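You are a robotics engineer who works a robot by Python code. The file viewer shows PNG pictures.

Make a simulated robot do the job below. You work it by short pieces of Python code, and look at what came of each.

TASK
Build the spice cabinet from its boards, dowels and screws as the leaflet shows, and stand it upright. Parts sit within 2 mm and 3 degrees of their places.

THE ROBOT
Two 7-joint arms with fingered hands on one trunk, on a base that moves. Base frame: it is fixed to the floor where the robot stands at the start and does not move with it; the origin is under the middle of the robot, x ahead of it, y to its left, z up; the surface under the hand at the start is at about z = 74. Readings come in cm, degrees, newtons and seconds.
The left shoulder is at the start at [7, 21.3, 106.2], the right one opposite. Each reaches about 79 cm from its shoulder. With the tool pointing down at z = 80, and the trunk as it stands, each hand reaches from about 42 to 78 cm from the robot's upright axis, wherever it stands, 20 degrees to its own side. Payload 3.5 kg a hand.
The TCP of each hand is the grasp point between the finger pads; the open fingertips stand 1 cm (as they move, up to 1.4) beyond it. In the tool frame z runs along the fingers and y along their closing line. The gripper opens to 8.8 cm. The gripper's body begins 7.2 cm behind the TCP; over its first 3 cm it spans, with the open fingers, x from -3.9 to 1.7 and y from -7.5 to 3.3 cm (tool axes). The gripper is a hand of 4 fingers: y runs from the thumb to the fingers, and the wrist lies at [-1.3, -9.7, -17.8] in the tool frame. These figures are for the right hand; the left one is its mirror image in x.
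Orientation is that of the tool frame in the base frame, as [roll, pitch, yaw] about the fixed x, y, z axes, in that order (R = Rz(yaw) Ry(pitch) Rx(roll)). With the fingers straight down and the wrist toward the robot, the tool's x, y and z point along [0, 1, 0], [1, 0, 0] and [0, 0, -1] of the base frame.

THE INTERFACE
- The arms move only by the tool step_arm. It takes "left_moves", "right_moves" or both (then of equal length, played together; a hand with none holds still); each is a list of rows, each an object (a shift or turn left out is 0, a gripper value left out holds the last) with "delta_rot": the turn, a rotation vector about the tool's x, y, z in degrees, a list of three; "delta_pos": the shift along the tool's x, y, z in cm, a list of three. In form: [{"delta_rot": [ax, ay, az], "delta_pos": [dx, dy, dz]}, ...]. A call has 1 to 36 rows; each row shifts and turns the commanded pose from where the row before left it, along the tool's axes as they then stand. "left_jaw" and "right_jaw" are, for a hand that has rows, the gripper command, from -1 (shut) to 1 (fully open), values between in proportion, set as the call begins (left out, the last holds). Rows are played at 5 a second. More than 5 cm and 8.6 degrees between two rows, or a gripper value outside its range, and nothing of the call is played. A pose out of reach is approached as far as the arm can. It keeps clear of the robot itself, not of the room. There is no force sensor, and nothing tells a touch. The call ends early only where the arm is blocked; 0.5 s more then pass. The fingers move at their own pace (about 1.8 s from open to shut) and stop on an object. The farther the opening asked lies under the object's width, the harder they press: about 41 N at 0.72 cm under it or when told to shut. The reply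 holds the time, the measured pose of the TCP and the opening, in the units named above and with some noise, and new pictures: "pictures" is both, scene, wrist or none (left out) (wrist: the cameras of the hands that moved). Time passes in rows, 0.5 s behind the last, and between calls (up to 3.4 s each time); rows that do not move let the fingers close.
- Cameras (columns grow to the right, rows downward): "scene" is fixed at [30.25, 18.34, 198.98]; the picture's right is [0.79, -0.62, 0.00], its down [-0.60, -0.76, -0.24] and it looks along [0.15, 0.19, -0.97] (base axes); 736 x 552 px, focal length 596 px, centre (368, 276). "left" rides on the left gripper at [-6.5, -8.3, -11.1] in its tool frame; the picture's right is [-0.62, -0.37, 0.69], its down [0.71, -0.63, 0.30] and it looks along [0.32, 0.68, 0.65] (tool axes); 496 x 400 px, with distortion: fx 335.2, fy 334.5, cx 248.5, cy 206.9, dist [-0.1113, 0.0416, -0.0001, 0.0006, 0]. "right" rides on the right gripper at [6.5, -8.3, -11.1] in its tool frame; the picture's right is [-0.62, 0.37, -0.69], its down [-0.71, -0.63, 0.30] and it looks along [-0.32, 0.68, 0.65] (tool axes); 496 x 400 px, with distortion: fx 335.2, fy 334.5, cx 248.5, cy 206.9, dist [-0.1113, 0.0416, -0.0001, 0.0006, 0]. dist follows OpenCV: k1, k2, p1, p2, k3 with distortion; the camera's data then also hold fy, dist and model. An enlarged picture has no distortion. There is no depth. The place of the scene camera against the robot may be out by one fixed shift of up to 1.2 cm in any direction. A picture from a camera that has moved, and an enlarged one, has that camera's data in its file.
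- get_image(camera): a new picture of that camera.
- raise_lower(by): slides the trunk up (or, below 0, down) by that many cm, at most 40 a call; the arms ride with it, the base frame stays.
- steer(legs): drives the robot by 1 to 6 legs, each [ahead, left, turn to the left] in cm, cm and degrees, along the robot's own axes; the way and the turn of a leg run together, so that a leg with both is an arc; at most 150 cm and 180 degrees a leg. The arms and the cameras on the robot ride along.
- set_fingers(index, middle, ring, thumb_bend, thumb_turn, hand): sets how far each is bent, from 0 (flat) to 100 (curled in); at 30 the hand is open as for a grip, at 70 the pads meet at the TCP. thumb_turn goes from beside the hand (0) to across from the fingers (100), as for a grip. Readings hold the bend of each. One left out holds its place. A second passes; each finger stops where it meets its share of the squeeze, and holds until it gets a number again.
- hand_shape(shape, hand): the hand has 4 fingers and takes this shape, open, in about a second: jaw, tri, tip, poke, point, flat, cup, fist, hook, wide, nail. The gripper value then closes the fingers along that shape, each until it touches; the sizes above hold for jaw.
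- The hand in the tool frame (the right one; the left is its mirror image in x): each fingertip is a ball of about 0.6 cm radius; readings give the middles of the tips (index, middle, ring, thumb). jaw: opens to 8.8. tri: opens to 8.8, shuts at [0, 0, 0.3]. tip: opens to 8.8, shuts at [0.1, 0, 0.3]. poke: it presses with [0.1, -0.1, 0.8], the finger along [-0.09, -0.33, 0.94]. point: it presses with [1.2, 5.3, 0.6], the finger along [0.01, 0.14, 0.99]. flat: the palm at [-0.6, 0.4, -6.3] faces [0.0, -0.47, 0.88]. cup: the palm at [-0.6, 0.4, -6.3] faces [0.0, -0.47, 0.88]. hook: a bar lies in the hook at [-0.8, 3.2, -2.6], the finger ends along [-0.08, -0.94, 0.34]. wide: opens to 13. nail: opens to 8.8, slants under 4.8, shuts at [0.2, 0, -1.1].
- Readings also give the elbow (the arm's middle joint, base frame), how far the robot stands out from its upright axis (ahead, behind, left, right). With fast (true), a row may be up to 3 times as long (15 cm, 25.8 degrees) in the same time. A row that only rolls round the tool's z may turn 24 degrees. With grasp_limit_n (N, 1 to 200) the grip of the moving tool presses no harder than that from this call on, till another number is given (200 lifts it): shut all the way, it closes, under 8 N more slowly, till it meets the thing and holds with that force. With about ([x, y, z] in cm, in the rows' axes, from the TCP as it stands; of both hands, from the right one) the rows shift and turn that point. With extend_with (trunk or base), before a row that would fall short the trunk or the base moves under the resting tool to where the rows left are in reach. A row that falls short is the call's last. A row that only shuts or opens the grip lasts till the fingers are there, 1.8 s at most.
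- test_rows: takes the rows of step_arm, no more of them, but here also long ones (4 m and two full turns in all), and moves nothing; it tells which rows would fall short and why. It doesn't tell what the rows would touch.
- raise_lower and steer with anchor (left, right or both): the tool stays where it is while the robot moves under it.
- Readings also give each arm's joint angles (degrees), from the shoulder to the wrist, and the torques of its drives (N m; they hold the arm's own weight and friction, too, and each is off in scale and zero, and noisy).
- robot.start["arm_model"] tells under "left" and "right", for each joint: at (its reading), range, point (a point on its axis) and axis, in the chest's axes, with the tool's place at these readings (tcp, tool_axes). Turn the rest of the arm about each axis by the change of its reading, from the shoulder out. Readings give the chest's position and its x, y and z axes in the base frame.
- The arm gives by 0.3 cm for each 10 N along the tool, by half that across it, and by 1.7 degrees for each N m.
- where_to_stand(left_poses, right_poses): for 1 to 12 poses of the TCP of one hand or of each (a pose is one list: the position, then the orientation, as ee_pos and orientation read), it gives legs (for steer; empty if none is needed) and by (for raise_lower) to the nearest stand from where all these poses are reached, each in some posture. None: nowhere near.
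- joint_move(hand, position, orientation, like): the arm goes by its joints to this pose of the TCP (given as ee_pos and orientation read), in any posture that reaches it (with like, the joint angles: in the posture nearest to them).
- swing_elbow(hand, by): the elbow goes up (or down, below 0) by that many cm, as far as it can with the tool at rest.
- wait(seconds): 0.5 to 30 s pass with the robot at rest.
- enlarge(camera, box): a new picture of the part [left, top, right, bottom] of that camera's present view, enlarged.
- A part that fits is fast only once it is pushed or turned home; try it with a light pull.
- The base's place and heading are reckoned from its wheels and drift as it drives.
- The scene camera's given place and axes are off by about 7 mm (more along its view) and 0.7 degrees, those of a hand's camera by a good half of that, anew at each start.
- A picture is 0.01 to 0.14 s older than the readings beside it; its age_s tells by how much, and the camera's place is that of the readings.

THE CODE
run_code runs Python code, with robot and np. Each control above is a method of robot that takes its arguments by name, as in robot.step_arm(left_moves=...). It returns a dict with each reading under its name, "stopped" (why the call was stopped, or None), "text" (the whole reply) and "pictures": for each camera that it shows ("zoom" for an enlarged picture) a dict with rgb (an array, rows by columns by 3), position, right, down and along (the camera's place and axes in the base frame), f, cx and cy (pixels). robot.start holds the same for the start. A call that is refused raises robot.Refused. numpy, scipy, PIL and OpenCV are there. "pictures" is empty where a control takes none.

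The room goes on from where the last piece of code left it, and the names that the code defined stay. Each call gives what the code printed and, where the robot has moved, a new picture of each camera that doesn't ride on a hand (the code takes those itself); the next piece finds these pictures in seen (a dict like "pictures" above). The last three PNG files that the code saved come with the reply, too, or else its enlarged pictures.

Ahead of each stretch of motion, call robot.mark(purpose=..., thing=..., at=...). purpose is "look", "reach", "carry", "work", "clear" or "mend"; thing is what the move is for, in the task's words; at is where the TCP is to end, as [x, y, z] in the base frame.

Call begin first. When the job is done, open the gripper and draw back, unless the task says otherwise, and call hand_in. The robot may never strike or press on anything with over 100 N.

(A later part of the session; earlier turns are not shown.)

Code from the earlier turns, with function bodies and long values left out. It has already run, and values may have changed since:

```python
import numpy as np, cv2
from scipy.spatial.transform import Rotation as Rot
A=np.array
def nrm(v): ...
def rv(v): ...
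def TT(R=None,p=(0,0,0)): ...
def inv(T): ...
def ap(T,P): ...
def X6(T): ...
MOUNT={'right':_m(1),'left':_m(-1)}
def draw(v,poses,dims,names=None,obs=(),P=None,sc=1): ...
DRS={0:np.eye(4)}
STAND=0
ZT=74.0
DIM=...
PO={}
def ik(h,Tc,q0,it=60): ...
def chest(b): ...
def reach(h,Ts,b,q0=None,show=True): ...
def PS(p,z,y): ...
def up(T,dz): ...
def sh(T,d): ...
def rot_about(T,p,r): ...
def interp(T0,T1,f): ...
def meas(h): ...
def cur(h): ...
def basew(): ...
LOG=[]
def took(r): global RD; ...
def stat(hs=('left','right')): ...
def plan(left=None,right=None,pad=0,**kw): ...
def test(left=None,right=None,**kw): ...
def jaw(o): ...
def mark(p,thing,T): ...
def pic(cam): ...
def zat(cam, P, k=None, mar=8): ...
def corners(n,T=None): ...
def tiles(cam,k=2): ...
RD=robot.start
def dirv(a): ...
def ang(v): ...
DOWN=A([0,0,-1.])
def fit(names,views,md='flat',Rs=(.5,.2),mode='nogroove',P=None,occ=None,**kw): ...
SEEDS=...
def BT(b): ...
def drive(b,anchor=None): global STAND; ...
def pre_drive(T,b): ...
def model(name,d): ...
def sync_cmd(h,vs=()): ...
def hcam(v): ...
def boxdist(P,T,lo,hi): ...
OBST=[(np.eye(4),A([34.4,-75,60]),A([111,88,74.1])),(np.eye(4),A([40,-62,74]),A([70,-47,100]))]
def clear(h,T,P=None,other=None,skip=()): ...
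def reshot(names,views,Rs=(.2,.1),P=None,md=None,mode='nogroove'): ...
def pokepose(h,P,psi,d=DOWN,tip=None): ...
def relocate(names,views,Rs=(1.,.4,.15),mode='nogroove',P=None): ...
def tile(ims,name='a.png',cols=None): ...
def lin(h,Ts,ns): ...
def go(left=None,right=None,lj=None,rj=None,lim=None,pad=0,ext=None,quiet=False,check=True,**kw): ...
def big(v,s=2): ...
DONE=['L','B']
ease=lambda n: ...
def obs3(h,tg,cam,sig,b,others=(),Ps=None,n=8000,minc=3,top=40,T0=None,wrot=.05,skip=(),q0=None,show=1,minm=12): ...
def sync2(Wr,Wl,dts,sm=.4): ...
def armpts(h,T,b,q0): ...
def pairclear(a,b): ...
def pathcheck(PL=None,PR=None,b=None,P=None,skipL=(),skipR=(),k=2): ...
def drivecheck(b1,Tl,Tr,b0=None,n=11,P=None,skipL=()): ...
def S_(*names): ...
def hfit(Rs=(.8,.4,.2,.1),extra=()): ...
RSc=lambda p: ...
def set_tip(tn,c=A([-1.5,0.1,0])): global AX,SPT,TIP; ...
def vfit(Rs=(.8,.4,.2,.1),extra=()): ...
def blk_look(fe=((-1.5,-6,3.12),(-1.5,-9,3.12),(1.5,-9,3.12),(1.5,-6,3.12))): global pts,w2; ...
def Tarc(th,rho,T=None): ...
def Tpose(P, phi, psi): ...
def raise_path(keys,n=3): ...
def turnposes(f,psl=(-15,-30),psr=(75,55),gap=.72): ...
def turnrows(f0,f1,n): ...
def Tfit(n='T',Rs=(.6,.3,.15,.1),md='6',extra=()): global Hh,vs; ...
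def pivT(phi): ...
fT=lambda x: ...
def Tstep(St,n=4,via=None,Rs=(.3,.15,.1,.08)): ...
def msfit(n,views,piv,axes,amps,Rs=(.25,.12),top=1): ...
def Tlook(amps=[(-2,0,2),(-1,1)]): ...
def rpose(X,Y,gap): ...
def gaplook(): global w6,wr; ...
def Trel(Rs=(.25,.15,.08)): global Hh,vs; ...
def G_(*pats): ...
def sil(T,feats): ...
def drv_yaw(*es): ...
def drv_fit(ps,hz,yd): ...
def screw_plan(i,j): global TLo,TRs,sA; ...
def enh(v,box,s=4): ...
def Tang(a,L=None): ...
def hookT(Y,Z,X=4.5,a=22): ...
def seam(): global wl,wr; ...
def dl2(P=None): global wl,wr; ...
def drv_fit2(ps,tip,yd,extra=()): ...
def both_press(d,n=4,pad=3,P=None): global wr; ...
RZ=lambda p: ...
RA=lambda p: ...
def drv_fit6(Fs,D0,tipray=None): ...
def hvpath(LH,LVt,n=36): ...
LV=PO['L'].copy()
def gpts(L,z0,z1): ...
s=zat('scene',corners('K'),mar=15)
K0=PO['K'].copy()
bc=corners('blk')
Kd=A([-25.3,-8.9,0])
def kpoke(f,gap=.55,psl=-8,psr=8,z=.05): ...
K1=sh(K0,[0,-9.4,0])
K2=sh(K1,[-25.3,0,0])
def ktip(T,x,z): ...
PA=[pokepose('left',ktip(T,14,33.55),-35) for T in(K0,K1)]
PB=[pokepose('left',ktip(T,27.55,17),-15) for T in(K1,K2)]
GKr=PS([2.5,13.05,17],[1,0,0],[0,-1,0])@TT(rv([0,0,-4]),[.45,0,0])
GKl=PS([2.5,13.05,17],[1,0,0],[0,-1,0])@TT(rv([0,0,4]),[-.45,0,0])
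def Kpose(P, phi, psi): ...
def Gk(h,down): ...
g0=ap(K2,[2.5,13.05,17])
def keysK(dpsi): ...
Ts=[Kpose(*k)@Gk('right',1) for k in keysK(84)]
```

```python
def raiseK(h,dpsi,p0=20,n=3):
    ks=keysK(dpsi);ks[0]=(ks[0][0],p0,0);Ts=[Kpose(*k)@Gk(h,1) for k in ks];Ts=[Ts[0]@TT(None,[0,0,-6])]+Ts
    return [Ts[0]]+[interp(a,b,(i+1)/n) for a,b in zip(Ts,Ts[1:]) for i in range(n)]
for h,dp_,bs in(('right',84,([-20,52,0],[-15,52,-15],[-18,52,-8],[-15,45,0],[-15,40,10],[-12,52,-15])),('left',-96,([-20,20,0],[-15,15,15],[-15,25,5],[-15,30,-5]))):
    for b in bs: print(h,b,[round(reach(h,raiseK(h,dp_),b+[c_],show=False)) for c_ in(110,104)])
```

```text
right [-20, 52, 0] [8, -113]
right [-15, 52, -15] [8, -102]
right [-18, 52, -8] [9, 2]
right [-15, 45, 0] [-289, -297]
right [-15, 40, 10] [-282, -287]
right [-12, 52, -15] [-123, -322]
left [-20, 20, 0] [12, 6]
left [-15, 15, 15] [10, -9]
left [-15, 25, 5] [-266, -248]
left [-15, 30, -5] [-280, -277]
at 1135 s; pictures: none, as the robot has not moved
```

```python
S_('ik');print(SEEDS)
reach('right',raiseK('right',84,n=2),[-20,52,0,110]);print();reach('right',raiseK('right',84,n=2),[-15,45,0,110])
```

```text
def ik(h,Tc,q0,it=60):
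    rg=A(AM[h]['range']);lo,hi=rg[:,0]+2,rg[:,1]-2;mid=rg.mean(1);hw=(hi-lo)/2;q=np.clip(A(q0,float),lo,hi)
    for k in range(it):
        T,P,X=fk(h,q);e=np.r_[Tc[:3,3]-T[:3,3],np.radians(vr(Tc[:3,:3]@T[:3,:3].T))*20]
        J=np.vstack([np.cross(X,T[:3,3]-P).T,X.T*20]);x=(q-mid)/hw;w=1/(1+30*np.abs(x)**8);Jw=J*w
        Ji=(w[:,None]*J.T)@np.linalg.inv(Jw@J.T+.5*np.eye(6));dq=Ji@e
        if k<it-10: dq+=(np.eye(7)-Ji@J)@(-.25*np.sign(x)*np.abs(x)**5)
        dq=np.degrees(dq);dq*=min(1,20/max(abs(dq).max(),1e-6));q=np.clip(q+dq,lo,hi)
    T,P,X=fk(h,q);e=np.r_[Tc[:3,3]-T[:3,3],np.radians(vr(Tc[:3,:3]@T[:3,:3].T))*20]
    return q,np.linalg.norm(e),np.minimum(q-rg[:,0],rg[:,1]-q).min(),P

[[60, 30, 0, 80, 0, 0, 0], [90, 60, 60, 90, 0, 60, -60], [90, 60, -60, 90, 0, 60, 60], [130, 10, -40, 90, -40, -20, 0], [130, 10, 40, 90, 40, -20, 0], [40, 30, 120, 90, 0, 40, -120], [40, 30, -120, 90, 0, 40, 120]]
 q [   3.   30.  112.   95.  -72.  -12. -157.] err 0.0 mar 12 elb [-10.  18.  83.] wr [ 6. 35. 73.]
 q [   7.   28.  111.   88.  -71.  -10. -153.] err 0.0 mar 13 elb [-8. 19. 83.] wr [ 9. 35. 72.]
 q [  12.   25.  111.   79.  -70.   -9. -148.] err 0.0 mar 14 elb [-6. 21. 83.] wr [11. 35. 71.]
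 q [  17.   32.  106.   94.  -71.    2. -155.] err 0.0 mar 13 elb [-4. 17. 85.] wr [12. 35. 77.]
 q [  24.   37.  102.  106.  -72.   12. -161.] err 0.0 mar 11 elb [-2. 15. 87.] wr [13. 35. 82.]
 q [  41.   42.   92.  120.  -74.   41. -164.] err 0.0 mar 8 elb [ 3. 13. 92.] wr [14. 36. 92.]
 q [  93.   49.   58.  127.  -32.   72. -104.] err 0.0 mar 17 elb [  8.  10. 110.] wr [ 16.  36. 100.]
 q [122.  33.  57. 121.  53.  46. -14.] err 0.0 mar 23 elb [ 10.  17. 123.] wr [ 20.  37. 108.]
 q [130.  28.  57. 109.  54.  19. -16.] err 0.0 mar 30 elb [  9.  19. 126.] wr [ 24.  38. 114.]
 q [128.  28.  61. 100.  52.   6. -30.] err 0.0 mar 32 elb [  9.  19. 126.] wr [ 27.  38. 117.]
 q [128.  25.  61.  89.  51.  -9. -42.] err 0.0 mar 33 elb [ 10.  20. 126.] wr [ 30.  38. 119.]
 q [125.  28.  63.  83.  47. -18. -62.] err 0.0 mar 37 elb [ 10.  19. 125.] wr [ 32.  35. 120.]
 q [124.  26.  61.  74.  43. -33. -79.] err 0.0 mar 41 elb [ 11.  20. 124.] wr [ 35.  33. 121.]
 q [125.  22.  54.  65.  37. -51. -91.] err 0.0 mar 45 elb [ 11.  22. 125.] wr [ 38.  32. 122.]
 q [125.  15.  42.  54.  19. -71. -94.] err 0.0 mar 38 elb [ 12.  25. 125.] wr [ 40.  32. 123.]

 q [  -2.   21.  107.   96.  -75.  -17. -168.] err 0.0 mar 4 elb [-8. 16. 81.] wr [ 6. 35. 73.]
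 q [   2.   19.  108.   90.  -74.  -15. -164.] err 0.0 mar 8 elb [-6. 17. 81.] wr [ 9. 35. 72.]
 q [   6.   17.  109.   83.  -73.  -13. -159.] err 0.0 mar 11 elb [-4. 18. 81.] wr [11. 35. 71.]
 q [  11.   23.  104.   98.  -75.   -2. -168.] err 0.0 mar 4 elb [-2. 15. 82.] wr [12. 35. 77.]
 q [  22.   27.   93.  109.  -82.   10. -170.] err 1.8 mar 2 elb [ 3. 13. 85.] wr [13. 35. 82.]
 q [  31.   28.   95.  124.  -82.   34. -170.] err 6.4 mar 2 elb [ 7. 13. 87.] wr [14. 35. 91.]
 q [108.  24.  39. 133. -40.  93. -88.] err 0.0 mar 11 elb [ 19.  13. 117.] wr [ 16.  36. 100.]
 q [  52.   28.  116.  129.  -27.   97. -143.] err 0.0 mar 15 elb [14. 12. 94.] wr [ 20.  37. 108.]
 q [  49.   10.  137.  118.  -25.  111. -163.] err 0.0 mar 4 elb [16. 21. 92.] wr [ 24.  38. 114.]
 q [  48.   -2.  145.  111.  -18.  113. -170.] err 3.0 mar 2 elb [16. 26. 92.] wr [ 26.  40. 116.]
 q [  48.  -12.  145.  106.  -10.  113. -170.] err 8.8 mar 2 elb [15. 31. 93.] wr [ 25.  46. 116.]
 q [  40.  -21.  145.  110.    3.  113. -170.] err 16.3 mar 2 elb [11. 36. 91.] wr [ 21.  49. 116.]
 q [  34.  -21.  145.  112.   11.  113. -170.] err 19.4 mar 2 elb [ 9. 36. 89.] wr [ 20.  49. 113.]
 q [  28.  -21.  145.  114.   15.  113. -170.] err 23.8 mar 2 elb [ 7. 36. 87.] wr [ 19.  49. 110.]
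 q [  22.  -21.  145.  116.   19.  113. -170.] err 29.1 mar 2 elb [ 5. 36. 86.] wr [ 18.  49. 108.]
at 1135 s; pictures: none, as the robot has not moved
```

```python
res=[]
for p0 in(15,25,35):
  for al in(0,25,-25):
    for bu in(-18,-24,-30):
      for bv in(44,52):
        for c_ in(110,103,96):
            T=Kpose(g0,p0,0)@Gk('right',1);T=rot_about(T,g0,[0,0,al]);Cq=inv(chest([bu,bv,0,c_]));q=A([100,20,40,100,30,90,-6.]);m=99
            for Tq in(up(T,10),up(T,5),T,T@TT(None,[0,0,-5])):
                q,e,mm,P=ik('right',Cq@Tq,q,25);m=min(m,mm-10*e)
            res.append((round(m),p0,al,bu,bv,c_,q.round(0).tolist()))
res.sort(key=lambda r:-r[0])
for p0 in(15,25,35):
    for r in [r for r in res if r[1]==p0 and r[2]==0][:3]+[r for r in res if r[1]==p0 and r[2]!=0][:2]: print(r)
```

```text
(4, 15, 0, -30, 44, 110, [74.0, -9.0, 14.0, 73.0, 11.0, 111.0, -10.0])
(-2, 15, 0, -30, 52, 110, [76.0, -4.0, 4.0, 78.0, 3.0, 113.0, -6.0])
(-7, 15, 0, -30, 44, 103, [88.0, -8.0, 15.0, 90.0, 3.0, 113.0, -17.0])
(3, 15, 25, -30, 44, 110, [73.0, -14.0, -10.0, 70.0, 25.0, 112.0, 29.0])
(3, 15, -25, -30, 44, 110, [43.0, -16.0, 19.0, 15.0, -67.0, 97.0, -100.0])
(10, 25, 0, -30, 44, 110, [82.0, -6.0, 20.0, 84.0, 15.0, 105.0, -10.0])
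(10, 25, 0, -30, 44, 96, [106.0, 2.0, 26.0, 111.0, 7.0, 105.0, -23.0])
(10, 25, 0, -30, 52, 96, [111.0, 2.0, 12.0, 115.0, 9.0, 105.0, -7.0])
(5, 25, 25, -30, 52, 110, [79.0, -11.0, -20.0, 81.0, 25.0, 110.0, 39.0])
(5, 25, -25, -30, 44, 110, [69.0, -5.0, 43.0, 67.0, 4.0, 110.0, -42.0])
(24, 35, 0, -30, 52, 96, [118.0, 7.0, 18.0, 119.0, 19.0, 91.0, -3.0])
(22, 35, 0, -30, 44, 96, [108.0, 13.0, 40.0, 115.0, 21.0, 93.0, -23.0])
(20, 35, 0, -30, 44, 103, [100.0, 4.0, 30.0, 105.0, 16.0, 95.0, -18.0])
(25, 35, 25, -30, 44, 96, [85.0, 44.0, 50.0, 111.0, -54.0, 32.0, -115.0])
(10, 35, -25, -30, 52, 110, [78.0, 11.0, 43.0, 88.0, 1.0, 105.0, -42.0])
at 1135 s; pictures: none, as the robot has not moved
```

```python
def trace(h,Ts,b,q0,it=14):
    Cq=inv(chest(b));q=ik(h,Cq@Ts[0],q0,60)[0];m=99;Q=[]
    for T in Ts:
        q,e,mm,P=ik(h,Cq@T,q,it);m=min(m,mm-10*e);Q.append(q)
        if m<-20: break
    return m,A(Q)
def raise2(h,down,p0,n=3,hd=(0,0,0,0)):
    ks=[(g0,p0,0),([32.5,g0[1],84],24 if p0<24 else p0+5,hd[0]),([34,g0[1],93],50,hd[1]),([36,g0[1],98.5],78,hd[2]),([38,g0[1],101.5],90,hd[3])]
    Ts=[Kpose(*k)@Gk(h,down) for k in ks];Ts=[Ts[0]@TT(None,[0,0,-5])]+Ts
    return [Ts[0]]+[interp(a,b,(i+1)/n) for a,b in zip(Ts,Ts[1:]) for i in range(n)]
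res=[]
for yaw in(25,45,65,85):
  for rel in((42,0),(50,0),(42,12),(50,12),(46,24)):
    bxy=g0[:2]-(rv([0,0,yaw])@[*rel,0])[:2]
    if bxy[0]>15: continue
    for c_ in(110,100,90):
        b=[*bxy.round(1),yaw,c_];m,Q=trace('left',raise2('left',1,12)[::-1],b,[125,15,50,90,20,-15,-45]);res.append((round(m),b,rel,Q[-1].round(0).tolist()))
res.sort(key=lambda r:-r[0])
for c_ in(110,100,90):
    for r in [r for r in res if r[1][3]==c_][:3]: print(r)
```

```text
(28, [np.float64(10.3), np.float64(-8.6), 65, 110], (50, 0), [30.0, 25.0, 99.0, 53.0, -56.0, -61.0, -105.0])
(23, [np.float64(-4.0), np.float64(1.4), 45, 110], (50, 0), [24.0, 29.0, 94.0, 72.0, -60.0, -37.0, -125.0])
(22, [np.float64(4.5), np.float64(-7.1), 45, 110], (50, 12), [17.0, 39.0, 107.0, 68.0, -62.0, -50.0, -113.0])
(28, [np.float64(10.3), np.float64(-8.6), 65, 100], (50, 0), [46.0, 42.0, 82.0, 85.0, -54.0, -40.0, -111.0])
(20, [np.float64(-4.0), np.float64(1.4), 45, 100], (50, 0), [39.0, 42.0, 81.0, 100.0, -60.0, -19.0, -133.0])
(19, [np.float64(4.5), np.float64(-7.1), 45, 100], (50, 12), [30.0, 57.0, 94.0, 97.0, -59.0, -33.0, -120.0])
(21, [np.float64(10.3), np.float64(-8.6), 65, 90], (50, 0), [64.0, 51.0, 72.0, 104.0, -51.0, -27.0, -110.0])
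(18, [np.float64(-4.0), np.float64(1.4), 45, 90], (50, 0), [56.0, 49.0, 73.0, 119.0, -59.0, -5.0, -136.0])
(16, [np.float64(4.5), np.float64(-7.1), 45, 90], (50, 12), [51.0, 69.0, 79.0, 117.0, -57.0, -21.0, -121.0])
at 1135 s; pictures: none, as the robot has not moved
```

```python
print(sorted({round(k['chest position'][2]) for k in LOG}));print([k for k in robot.start.keys()]);print(robot.start['text'][:900] if 'text' in robot.start else '')
GK=Gk('left',1)
def Kins(d,L=None): return up(PO['L'] if L is None else L,d)
print((Kins(26)@inv(TT(None,[0,0,0]))).round(1))
# the held long edge becomes the panel's right edge: panel frame as lying -> cabinet frame
FL=TT(None,[14,13.05,17])@TT(rv([0,180,0]))@TT(None,[-14,-13.05,-17])
for F_ in(FL,TT(None,[14,13.05,17])@TT(rv([0,0,180]))@TT(None,[-14,-13.05,-17])):
    print((LV@F_@GK).round(2))
def w2b(T):
    Tb=inv(DRS[STAND])@T;return [*Tb[:3,3].round(1),*Rot.from_matrix(Tb[:3,:3]).as_euler('xyz',degrees=True).round(1)]
for z in(150,160,170):
    r=robot.where_to_stand(left_poses=[[float(x) for x in w2b(PS([54,20,z],DOWN,dirv(-60)))]]);print(z,r['text'][:200])
```

```text
[93, 106, 109, 110]
['stopped', 'text', 'time_s', 'left_ee_pos', 'left_orientation', 'left_opening', 'left_shape', 'left_bend', 'left_fingertips', 'left_joint angles', 'left_joint torques', 'left_elbow', 'right_ee_pos', 'right_orientation', 'right_opening', 'right_shape', 'right_bend', 'right_fingertips', 'right_joint angles', 'right_joint torques', 'right_elbow', 'trunk travel left (down, up)', 'robot x, y, heading', 'stands out', 'chest position', 'chest axes', 'pictures', 'arm_model']
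time_s: 0.0
left_ee_pos: [35.55, 43.79, 104.37]
left_orientation: [-179.9, 0.0, 90.0]
left_opening: 8.76
left_shape: jaw
left_bend: [30.0, 30.0, 30.0, 30.0, 97.0]
left_fingertips: [[-0.5, 4.94, 0.17], [0.9, 4.99, 0.4], [2.28, 5.06, 0.01], [-0.03, -4.99, 0.08]]
left_joint angles: [167.1, -1.0, -70.8, 118.7, -54.4, -26.6, -29.4]
left_joint torques: [5.48, -5.02, -1.35, -4.86, -0.42, 0.39, 0.03]
left_elbow: [14.74, 23.55, 134.8]
right_ee_pos: [46.27, 7.38, 115.04]
right_orientation: [180.0, 0.1, 90.0]
right_opening: 8.76
right_shape: jaw
right_bend: [30.0, 30.0, 30.0, 30.0, 97.0]
right_fingertips: [[0.53, 4.86, 0.2], [-0.85, 5.0, 0.25], [-2.34, 5.03, -0.06], [0.02, -4.97, 0.11]]
right_joint angles: [160.7, -11.9, 59.7, 72.7, 63.2, -42.2, -4.2]
right_joint torques: [6.25, 7.0, 0.91, -6.43, -0.01, 0.61, 0.01]
right_elbow: [17.58, -12.82, 132.33]
trunk travel left (down, up): [-62.5, 21.5]
rob
[[ -0.   -0.1   1.   38.7]
 [  0.   -1.   -0.1  18.4]
 [  1.   -0.    0.  100. ]
 [  0.    0.    0.    1. ]]
[[-0.98  0.17 -0.   54.69]
 [ 0.17  0.98 -0.    3.61]
 [ 0.    0.   -1.   99.48]
 [ 0.    0.    0.    1.  ]]
[[ 0.98 -0.17 -0.   53.8 ]
 [-0.17 -0.98 -0.    3.71]
 [ 0.    0.   -1.   99.48]
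 [ 0.    0.    0.    1.  ]]
150 legs: [[30.0, 7.5, 0.0]]
by: 10.0
160 legs: None
by: None
170 legs: None
by: None
at 1135 s; pictures: scene
```

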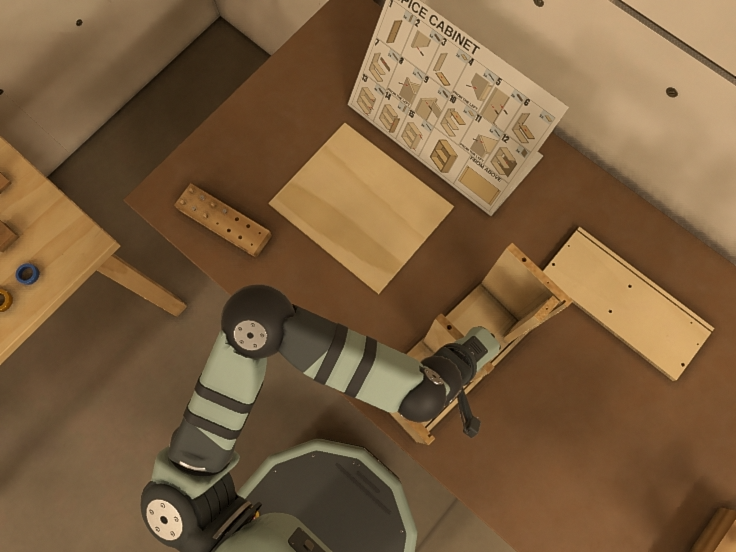

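```python
print(RD['trunk travel left (down, up)'])
F2=TT(None,[14,13.05,17])@TT(rv([0,0,180]))@TT(None,[-14,-13.05,-17]);GI=LV@F2@GK
for b in([10,-8,-6],[8,-4,0],[5,0,0],[10,-8,10],[5,5,-10],[0,0,-6],[10,-4,-15]):
    print(b,[round(trace('left',[up(GI,d) for d in(28,26,24)],b+[c_],[125,15,50,90,20,-15,-45])[0]) for c_ in(120,130)],round(trace('left',[up(GI,d) for d in(6,3)],b+[110],[125,15,50,90,20,-15,-45])[0]))
bK=[10,25,0,110]
sync_cmd('left');sync_cmd('right');T0l=cur('left');T0r=cur('right')
Pa0=pokepose('left',ktip(K0,14,34.4),-35)
TLp=pre_drive(up(Pa0,14),bK);TRp_=BT(basew())@PS([45,-38,110],DOWN,dirv(-10));print(TLp[:3,3],TRp_[:3,3]);drivecheck(bK,TLp,TRp_)
Wl=[up(T0l,.5),up(T0l,6.5),up(interp(T0l,TLp,.35),13),up(interp(T0l,TLp,.75),6),TLp]
Wr=[interp(T0r,TRp_,f) for f in(.1,.3,.6,.9,1)]
PR,PL=sync2(Wr,Wl,[.5,.6,.7,.7,.5]);pathcheck(PL,PR,k=2);test(left=PL,right=PR)
```

```text
[-66.2, 17.8]
[10, -8, -6] [19, 27] 28
[8, -4, 0] [27, 37] 39
[5, 0, 0] [29, 38] 40
[10, -8, 10] [27, 37] 38
[5, 5, -10] [28, 37] 39
[0, 0, -6] [30, 37] 38
[10, -4, -15] [16, 22] 24
[60.26766749 43.79221547 88.76031845] [ 47.03120901 -33.03356879 110.        ]
[[12 12 12 12 12 12 12 12 12 12 12]
 [17 18 20 22 23 25 25 24 22 20 18]
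 [ 2  3  4  5  5  6  7  8  8  9 10]]
margin L [29, 28, 27, 25, 25, 26, 32, 43, 57, 63]
margin R [16, 14, 12, 10, 7, 5, 4, 3, 2, 2]
world L [0, 0, 2, 3, 5, 6, 10, 15, 15, 12]
world R [3, 4, 5, 5, 7, 9, 12, 15, 16, 17]
pair [35, 35, 35, 33, 37, 43, 49, 57, 57, 57]
19 rows: every row is in reach
left fingertips at the last pose, as now bent (base frame): [[51.5, 52.6, 88.3], [52.0, 53.6, 88.2], [52.6, 55.2, 88.4], [49.8, 53.7, 87.7]]
right fingertips at the last pose, as now bent (base frame): [[54.9, -24.3, 109.6], [54.9, -25.7, 109.5], [55.0, -27.1, 109.9], [47.2, -24.7, 109.6]]
at 1135 s; pictures: scene
```

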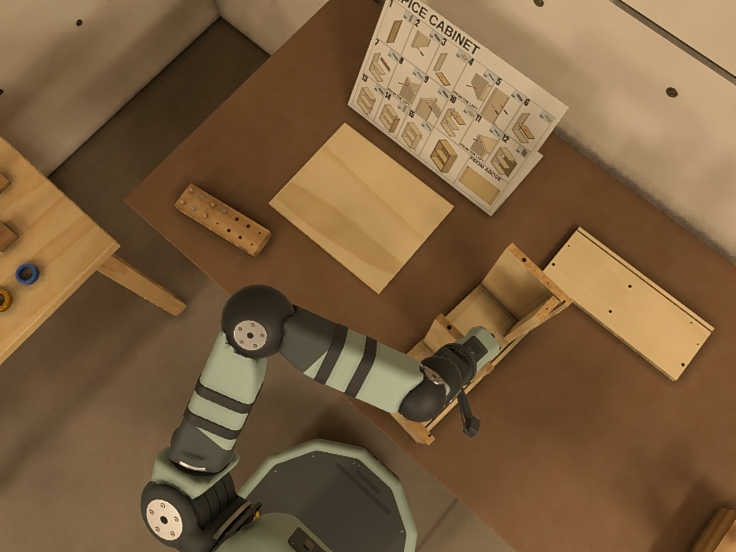

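```python
bI=[5,0,0,127];Pk=dict(PO);Pk['K']=up(LV,26);Pk2=dict(PO);Pk2['K']=up(LV,12)
tgK=ap(LV,[[26.5,13.6,32.7],[28.5,13.6,32.7],[26.5,14.1,30]])
TRo2=obs3('right',tgK,ap(LV,[37,18.3,15]),A([3,1,3]),bI,others=[up(GI,26.5)],Ps=[Pk],T0=PS([55,-10,100],nrm([1,0,-1]),[1,0,1]),minc=1.5,wrot=.04,skip=('T','K','Ra'),q0=[100,40,50,90,20,0,-30])
print(ap(inv(LV),(TRo2@MOUNT['right'])[:3,3]).round(1),[round(clear('right',up(TRo2,-d),P=Pk2),1) for d in(0,6,12,17)])
TRpk=inv(BT(bI))@up(TRo2,110-127);print(TRpk[:3,3])
```

```text
40 TCP [ 65.2  -5.9 106.2] z [ 0.62  0.18 -0.77] y [ 0.78 -0.03  0.62] cam [ 51.3  -1.2 110.6] rot 12
 q [104.  26.  48. 109.   2.  67. -43.] err 0.0 mar 35 elb [ 39. -32. 132.] wr [ 47. -10. 114.]
[36.6 18.2 14.6] [np.float64(2.4), np.float64(2.4), np.float64(2.4), np.float64(2.4)]
[60.2418395  -5.87424661 89.19133571]
at 1135 s; pictures: none, as the robot has not moved
```

```python
TRp_=BT(basew())@TT(rv([0,0,-25])@TRo2[:3,:3],[52,-44,110])
Wr=[up(interp(T0r,TRp_,.05),1.5),up(interp(T0r,TRp_,.3),2)]+[interp(T0r,TRp_,f) for f in(.65,.9,1)]
PR,PL=sync2(Wr,Wl,[.5,.6,.7,.7,.5]);pathcheck(PL,PR,k=3);assert drivecheck(bK,TLp,TRp_)>5
mark('reach','back panel',Pa0)
go(left=PL,right=PR,lj=jaw(4.0))
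took(robot.hand_shape(shape='poke',hand='left'))
drive(bK[:3])
s=hfit(Rs=(.3,.15,.1));LV=PO['L'].copy()
vL=tiles('left');vR=tiles('right');ob=relocate(['K','L','S','B','T','Ra','R'],vL+vR,mode='sil');stat()
tile([big(draw(pic('left'),PO,DIM)),big(draw(pic('right'),PO,DIM))],'a.png')
```

```text
margin L [29, 28, 25, 25, 32, 50, 64]
margin R [16, 14, 10, 12, 18, 25, 23]
world L [0, 1, 3, 5, 10, 18, 12]
world R [3, 5, 8, 9, 11, 13, 13]
pair [35, 35, 34, 41, 51, 59, 59]
[[12 12 12 12 12 12 12 12 12 12 12]
 [13 15 17 18 20 21 23 21 20 18 17]
 [ 2  3  4  5  5  6  7  8  8  9 10]]
left t 1140 p [60.11 44.21 88.19] dp [-0.15  0.42 -0.57] dr [0.15 0.44 0.27] open 4.04 q [106, 69, 55, 74, 16, -35, -95] elb [ 22.  53. 112.]
right t 1140 p [ 53.83 -38.85 109.87] dp [-0.18  0.2  -0.13] dr [-0.23 -0.03  0.09] open 6.44 q [171, 90, 38, 122, 56, 38, -50] elb [ 12. -46. 111.]
base [ 10.1  24.5  -0.5 110. ]
cab moved [ 0.    0.04 -0.    0.09  0.    0.  ] origin [38.7  18.38 73.98]
edges 140 med 0.008 p90 0.019 | pts 3 med 0.006 max 0.016
stand 21 shift at work [ 0.23 -0.17 -0.  ] yaw 0.20 [0.06 0.06 0.06]
left t 1144 p [68.02 63.92 88.16] dp [-0.41  1.09 -0.6 ] dr [0.02 0.42 0.48] open 0.02 q [106, 69, 55, 74, 16, -35, -95] elb [ 30.  72. 112.]
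right t 1144 p [ 62.03 -19.1  109.87] dp [ 0.    0.9  -0.13] dr [-0.33  0.01  0.3 ] open 6.44 q [171, 90, 38, 122, 56, 38, -50] elb [ 20. -26. 111.]
at 1144 s; pictures: scene, a.png
```

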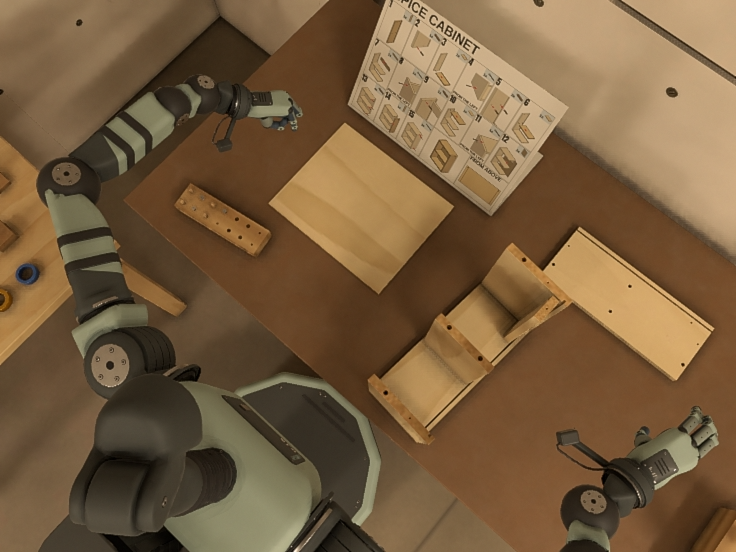

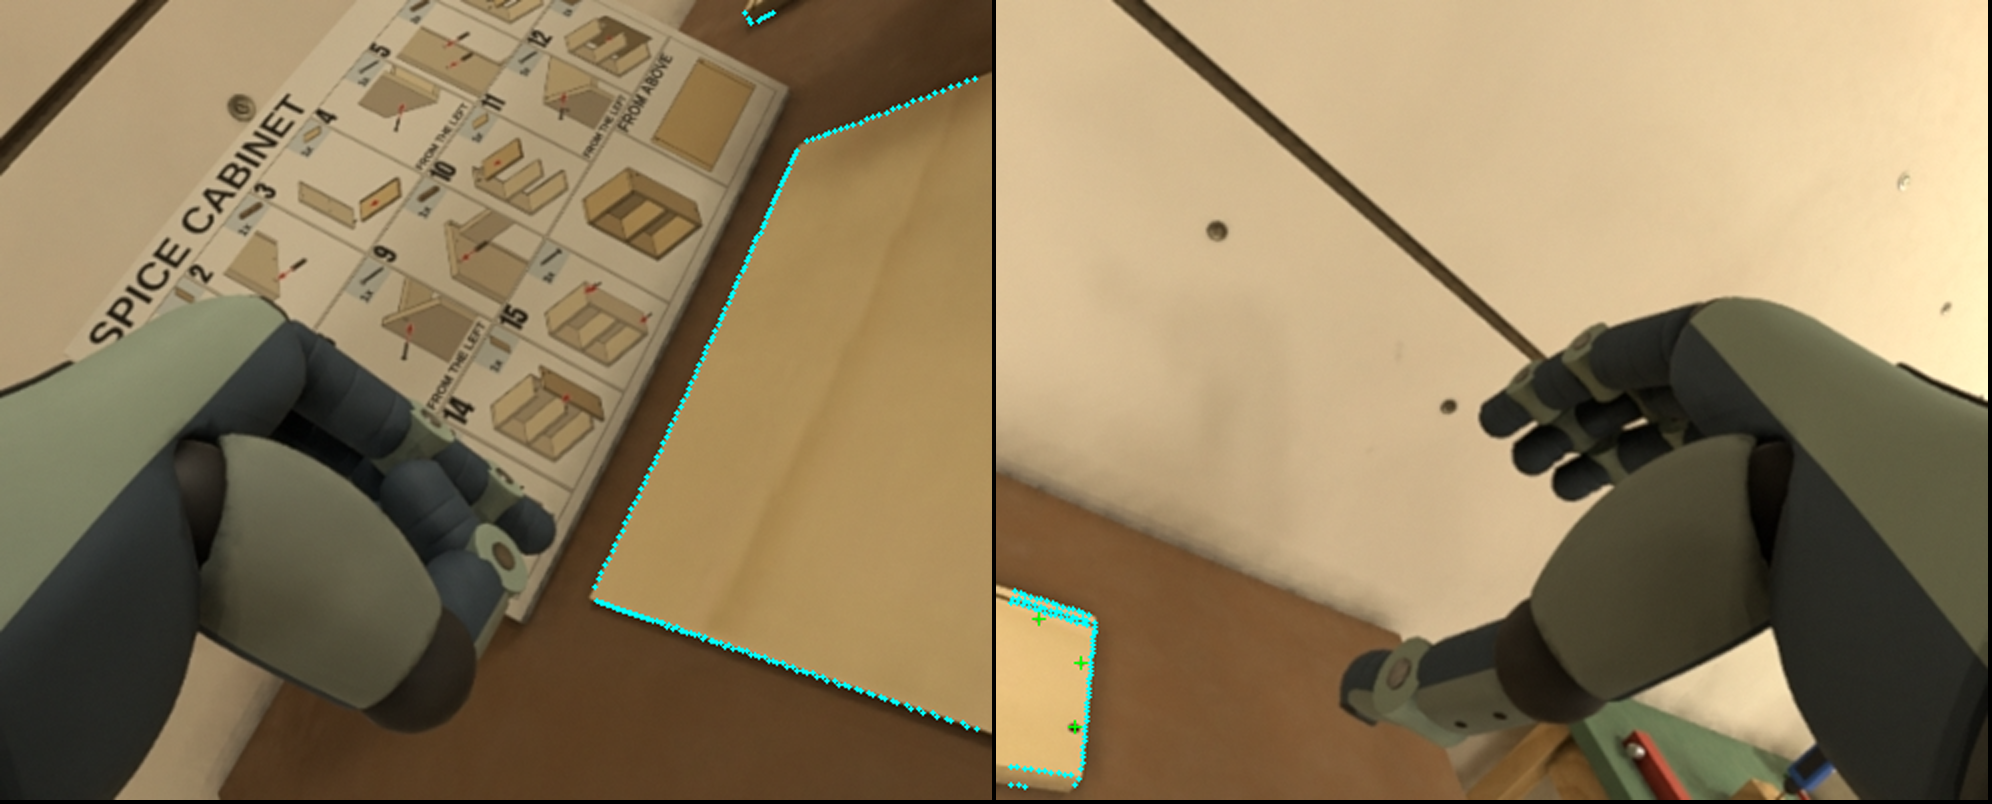

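```python
sync_cmd('left',vL);sync_cmd('right',vR);tipP=A([-.28,.02,.2])
def kball(T,x,z,h=.6): P=ap(T,[x,13.05,z]);P[2]=ZT+h;return P
Pa0=pokepose('left',kball(K0,14,34.2),-35,tip=tipP)
go(left=[up(Pa0,4),(up(Pa0,.6),8)]);rP0=RD
vL=tiles('left');reshot(['K'],vL,mode='sil',Rs=(.4,.2,.1));Hh=hcam(vL[0]);tp=ap(Hh,RD['left_fingertips'][0]);print(ap(inv(K0),tp).round(2),tp[2]-ZT,meas('left')[:3,3]-Hh[:3,3])
tile([big(draw(pic('left'),PO,DIM,['K']))],'a.png')
```

```text
left t 1146 p [68.15 63.83 75.43] dp [0.03 0.11 0.09] dr [-0.04 -0.16  0.04] open 0.02 q [79, 60, 58, 60, -8, -36, -90] elb [ 33.  70. 105.]
edges 97 med 0.002 p90 0.010 | pts 0 med 0.000 max 0.000
[13.99 12.02 34.32] 1.1830332363556124 [0.0543439 0.1417933 0.1184793]
at 1146 s; pictures: scene, a.png
```

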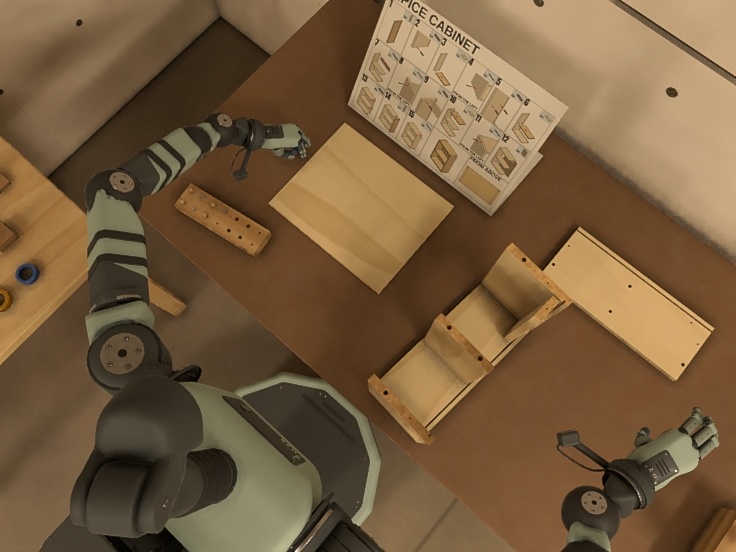

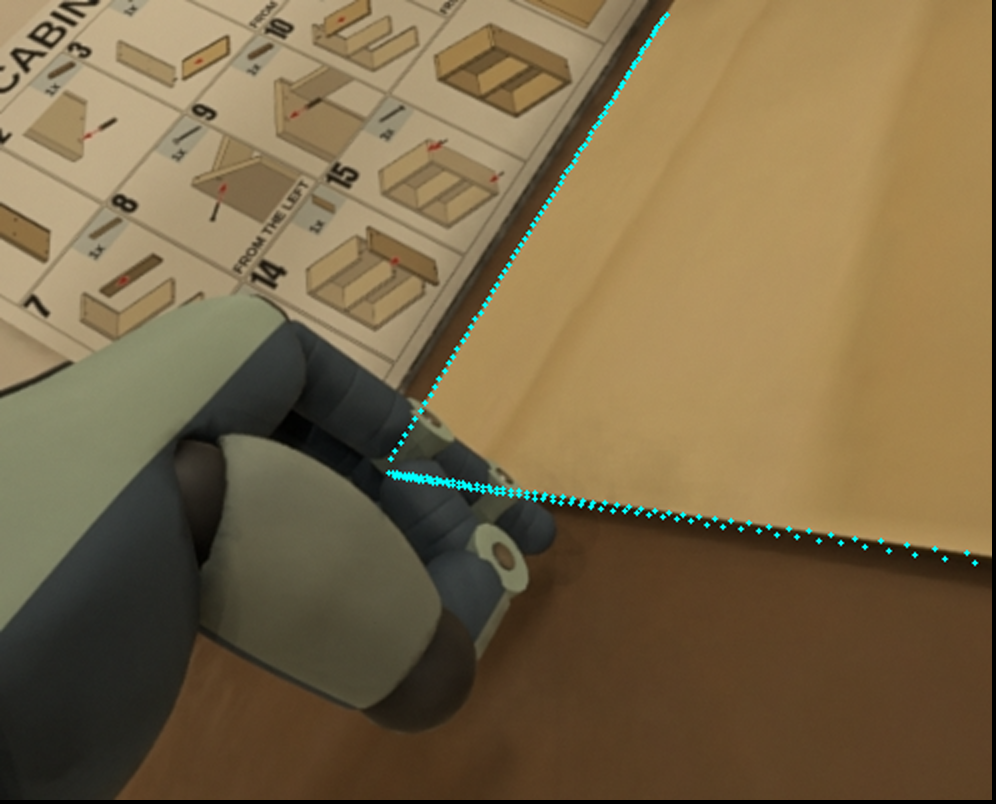

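```python
T0=cur('left');Ta=sh(T0,[0,-.2,-.85]);Tb=sh(Ta,[0,-10.1,0])
mark('carry','back panel (slide it clear of the hardware block)',Tb)
go(left=A(list(lin('left',[Ta],[2]))+[interp(Ta,Tb,f) for f in ease(9)]))
PO['K']=K1.copy();s=zat('scene',corners('K'),mar=15);fit(['K'],[s],md='flat',Rs=(1.5,.8,.4,.2,.1),mode='sil');print(X6(inv(K1)@PO['K']).round(2),corners('K').round(1)[[0,1,4,5]])
tile([draw(s,PO,DIM,['K'],sc=1.3),big(draw(pic('left'),PO,DIM,['K']))],'a.png')
```

```text
left t 1149 p [68.03 53.41 74.71] dp [-0.1  -0.01  0.22] dr [ 0.04 -0.22  0.24] open 0.02 q [82, 58, 58, 78, -5, -17, -91] elb [ 34.  70. 106.]
edges 192 med 0.013 p90 0.034 | pts 0 med 0.000 max 0.000
[-0.06  0.   -0.01  0.    0.27  0.  ] [[55.3 20.7 74.3]
 [55.1 52.7 74.3]
 [81.3 20.8 74.3]
 [81.1 52.8 74.3]]
at 1149 s; pictures: scene, a.png
```

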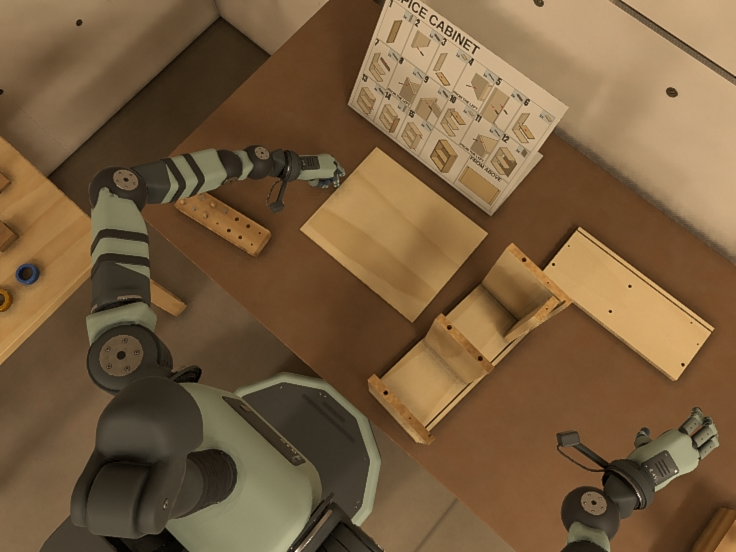

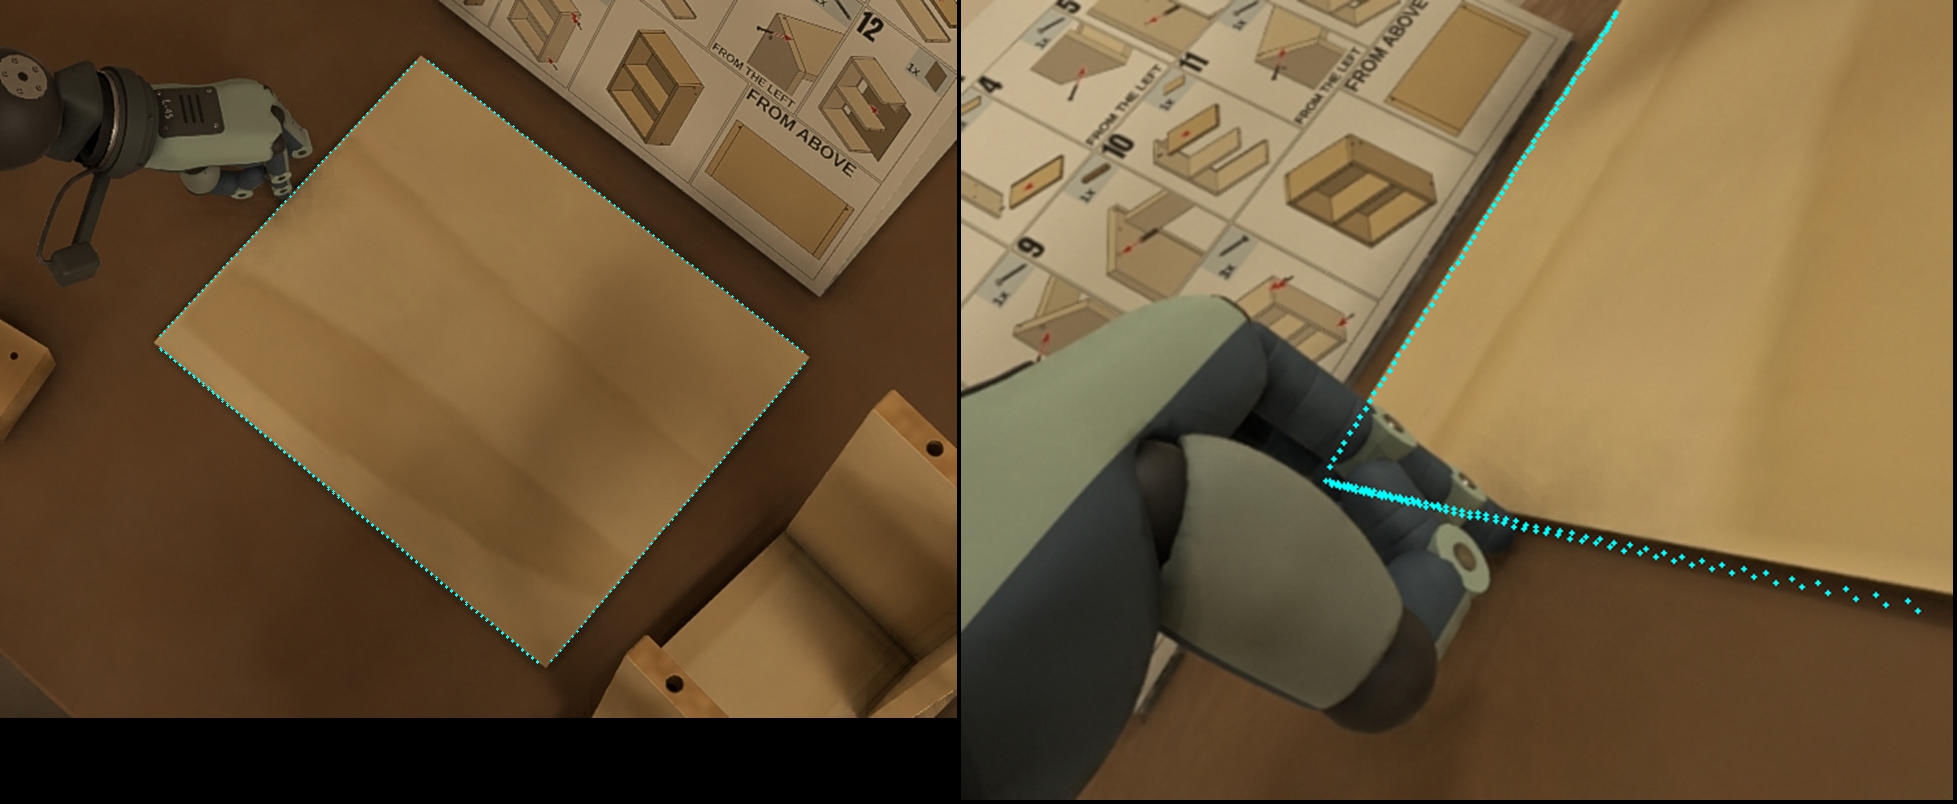

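```python
K1=PO['K'].copy();Pb0=pokepose('left',kball(K1,28.05,17),-18,tip=tipP);T0=cur('left')
W=[(sh(T0,[0,.5,1.8]),8),up(interp(T0,Pb0,.5),4),sh(Pb0,[-.3,0,2.4]),(up(Pb0,.5),7)]
PL=A(plan(left=W)['left']);print([round(float((boxdist(ap(T,[[0,3.6,-5],[2,3.6,-5],[0,2.5,-2],tipP+[0,.6,0],[0,2,-10]]),*OBST[2])).min()),1) for T in PL[-6:]])
mark('reach','back panel (far edge)',Pb0)
go(left=PL)
vL=tiles('left');reshot(['K'],vL,mode='sil',Rs=(.4,.2,.1));Hh=hcam(vL[0]);tp=ap(Hh,RD['left_fingertips'][0]);print(ap(inv(K1),tp).round(2),tp[2]-ZT,ap(meas('left'),RD['left_fingertips'][0])-[0,0,ZT])
s=zat('scene',tp,k=5)
tile([big(draw(pic('left'),PO,DIM,['K'])),draw(s,PO,DIM,['K'],P=A([tp,kball(K1,27,17,.3)]),sc=1.3)],'a.png')
```

```text
[8.8, 6.5, 4.5, 3.1, 2.5, 2.3]
left t 1152 p [82.4  37.11 75.12] dp [ 0.12 -0.02 -0.12] dr [ 0.04 -0.07 -0.17] open 0.02 q [77, 21, 66, 48, 5, 2, -72] elb [ 45.  54. 103.]
edges 55 med 0.002 p90 0.005 | pts 0 med 0.000 max 0.000
[28.19 12.27 16.79] 0.9310195653378344 [82.52636984 36.83451446  0.94257582]
at 1152 s; pictures: scene, a.png
```

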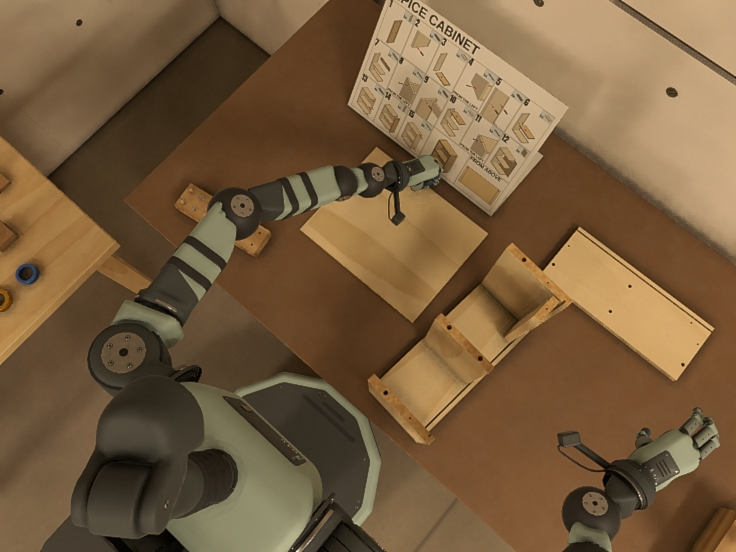

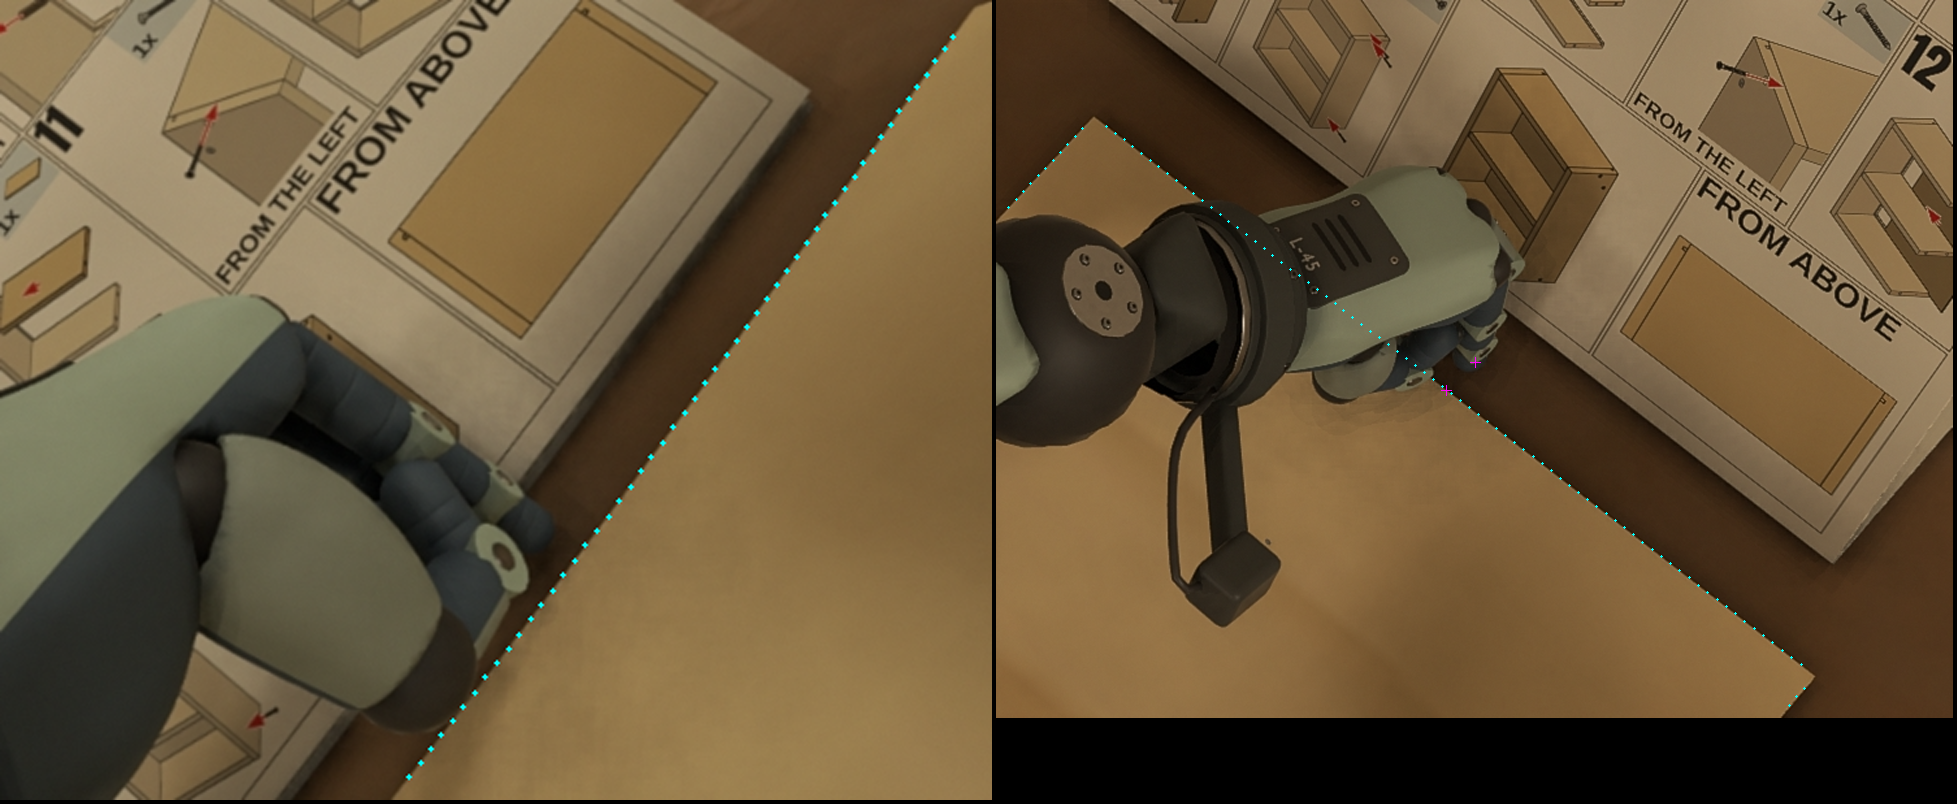

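```python
T0=cur('left');Ta=sh(T0,[-.25,.15,-.6]);Tb=sh(Ta,[-13.4,0,0])
mark('carry','back panel (pull it over the table edge)',sh(Ta,[-25.7,0,0]))
go(left=A(list(lin('left',[Ta],[2]))+[interp(Ta,Tb,f) for f in ease(10)]))
Ke=sh(K1,[-13,0,0]);PO['K']=Ke.copy();s=zat('scene',corners('K'),mar=15);fit(['K'],[s],md='flat',Rs=(1.5,.8,.4,.2,.1),mode='sil');print(X6(inv(Ke)@PO['K']).round(2),corners('K').round(1)[[0,1,4,5]])
tp=ap(meas('left'),RD['left_fingertips'][0]);print(ap(inv(PO['K']),tp).round(2))
tile([draw(s,PO,DIM,['K'],sc=1.3)],'a.png')
```

```text
left t 1155 p [68.59 37.37 74.71] dp [-0.04  0.08  0.07] dr [ 0.01 -0.17 -0.16] open 0.02 q [79, 43, 63, 95, -1, 29, -78] elb [ 40.  64. 104.]
edges 171 med 0.011 p90 0.038 | pts 0 med 0.000 max 0.000
[ 0.55  0.   -0.69  0.   -1.51  0.  ] [[42.8 20.  74.3]
 [41.8 52.  74.3]
 [68.8 20.8 74.3]
 [67.8 52.8 74.3]]
[27.42 12.67 17.24]
at 1155 s; pictures: scene, a.png
```

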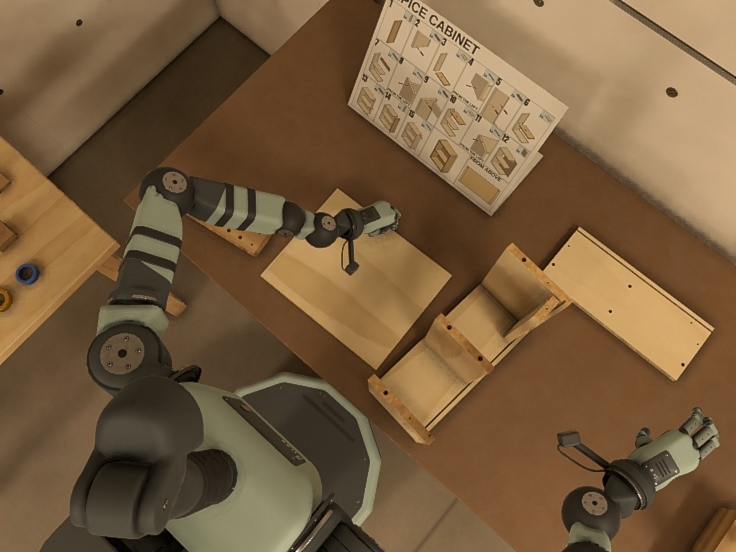

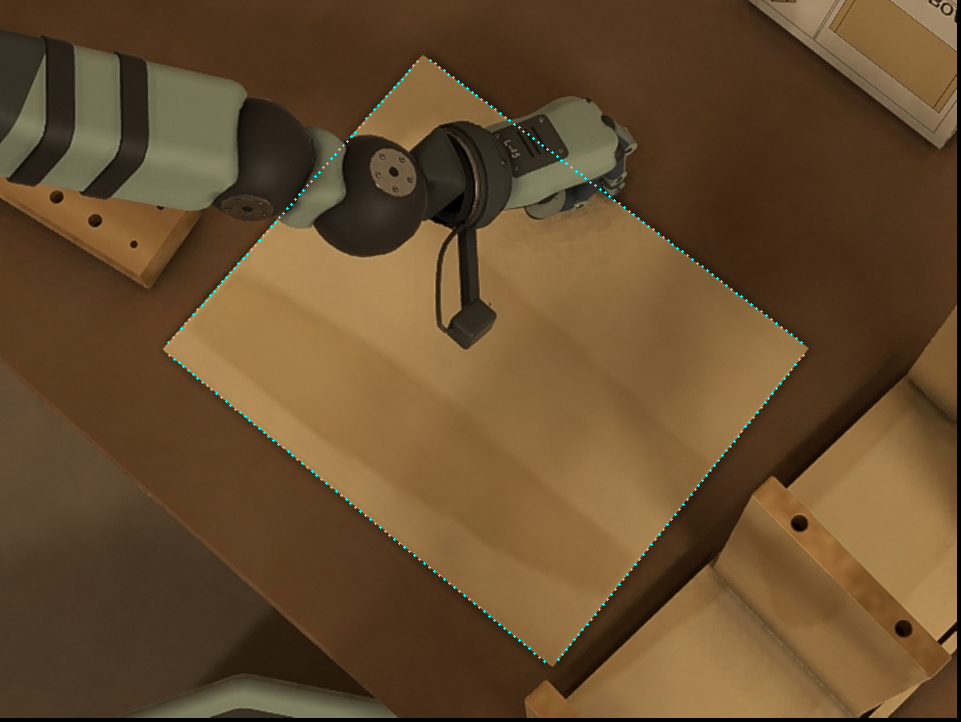

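```python
Ta=cur('left');Tb=sh(Ta,[-12.5,-.6,-.05])
go(left=A([interp(Ta,Tb,f) for f in ease(9)]))
Ke=sh(PO['K'],[-12.5,-.6,0]);PO['K']=Ke.copy();s=zat('scene',corners('K'),mar=15);fit(['K'],[s],md='flat',Rs=(1.5,.8,.4,.2,.1),mode='sil');print(X6(inv(Ke)@PO['K']).round(2),corners('K').round(1)[[0,1,4,5]])
tile([draw(s,PO,DIM,['K'],sc=1.3)],'a.png')
K2=PO['K'].copy();g0=ap(K2,[2.5,13.05,17]);psK=ang(K2[:3,0]);print(g0,psK)
```

```text
left t 1157 p [56.17 36.91 74.65] dp [0.04 0.22 0.06] dr [-0.09 -0.13 -0.16] open 0.02 q [75, 54, 56, 122, -19, 45, -95] elb [ 35.  68. 103.]
edges 153 med 0.014 p90 0.040 | pts 0 med 0.000 max 0.000
[0.   0.   0.1  0.   0.14 0.  ] [[30.3 19.5 74.3]
 [29.4 51.5 74.3]
 [56.3 20.3 74.3]
 [55.4 52.3 74.3]]
[31.35182644 35.5524806  74.13455114] 1.6708340449543966
at 1157 s; pictures: scene, a.png
```

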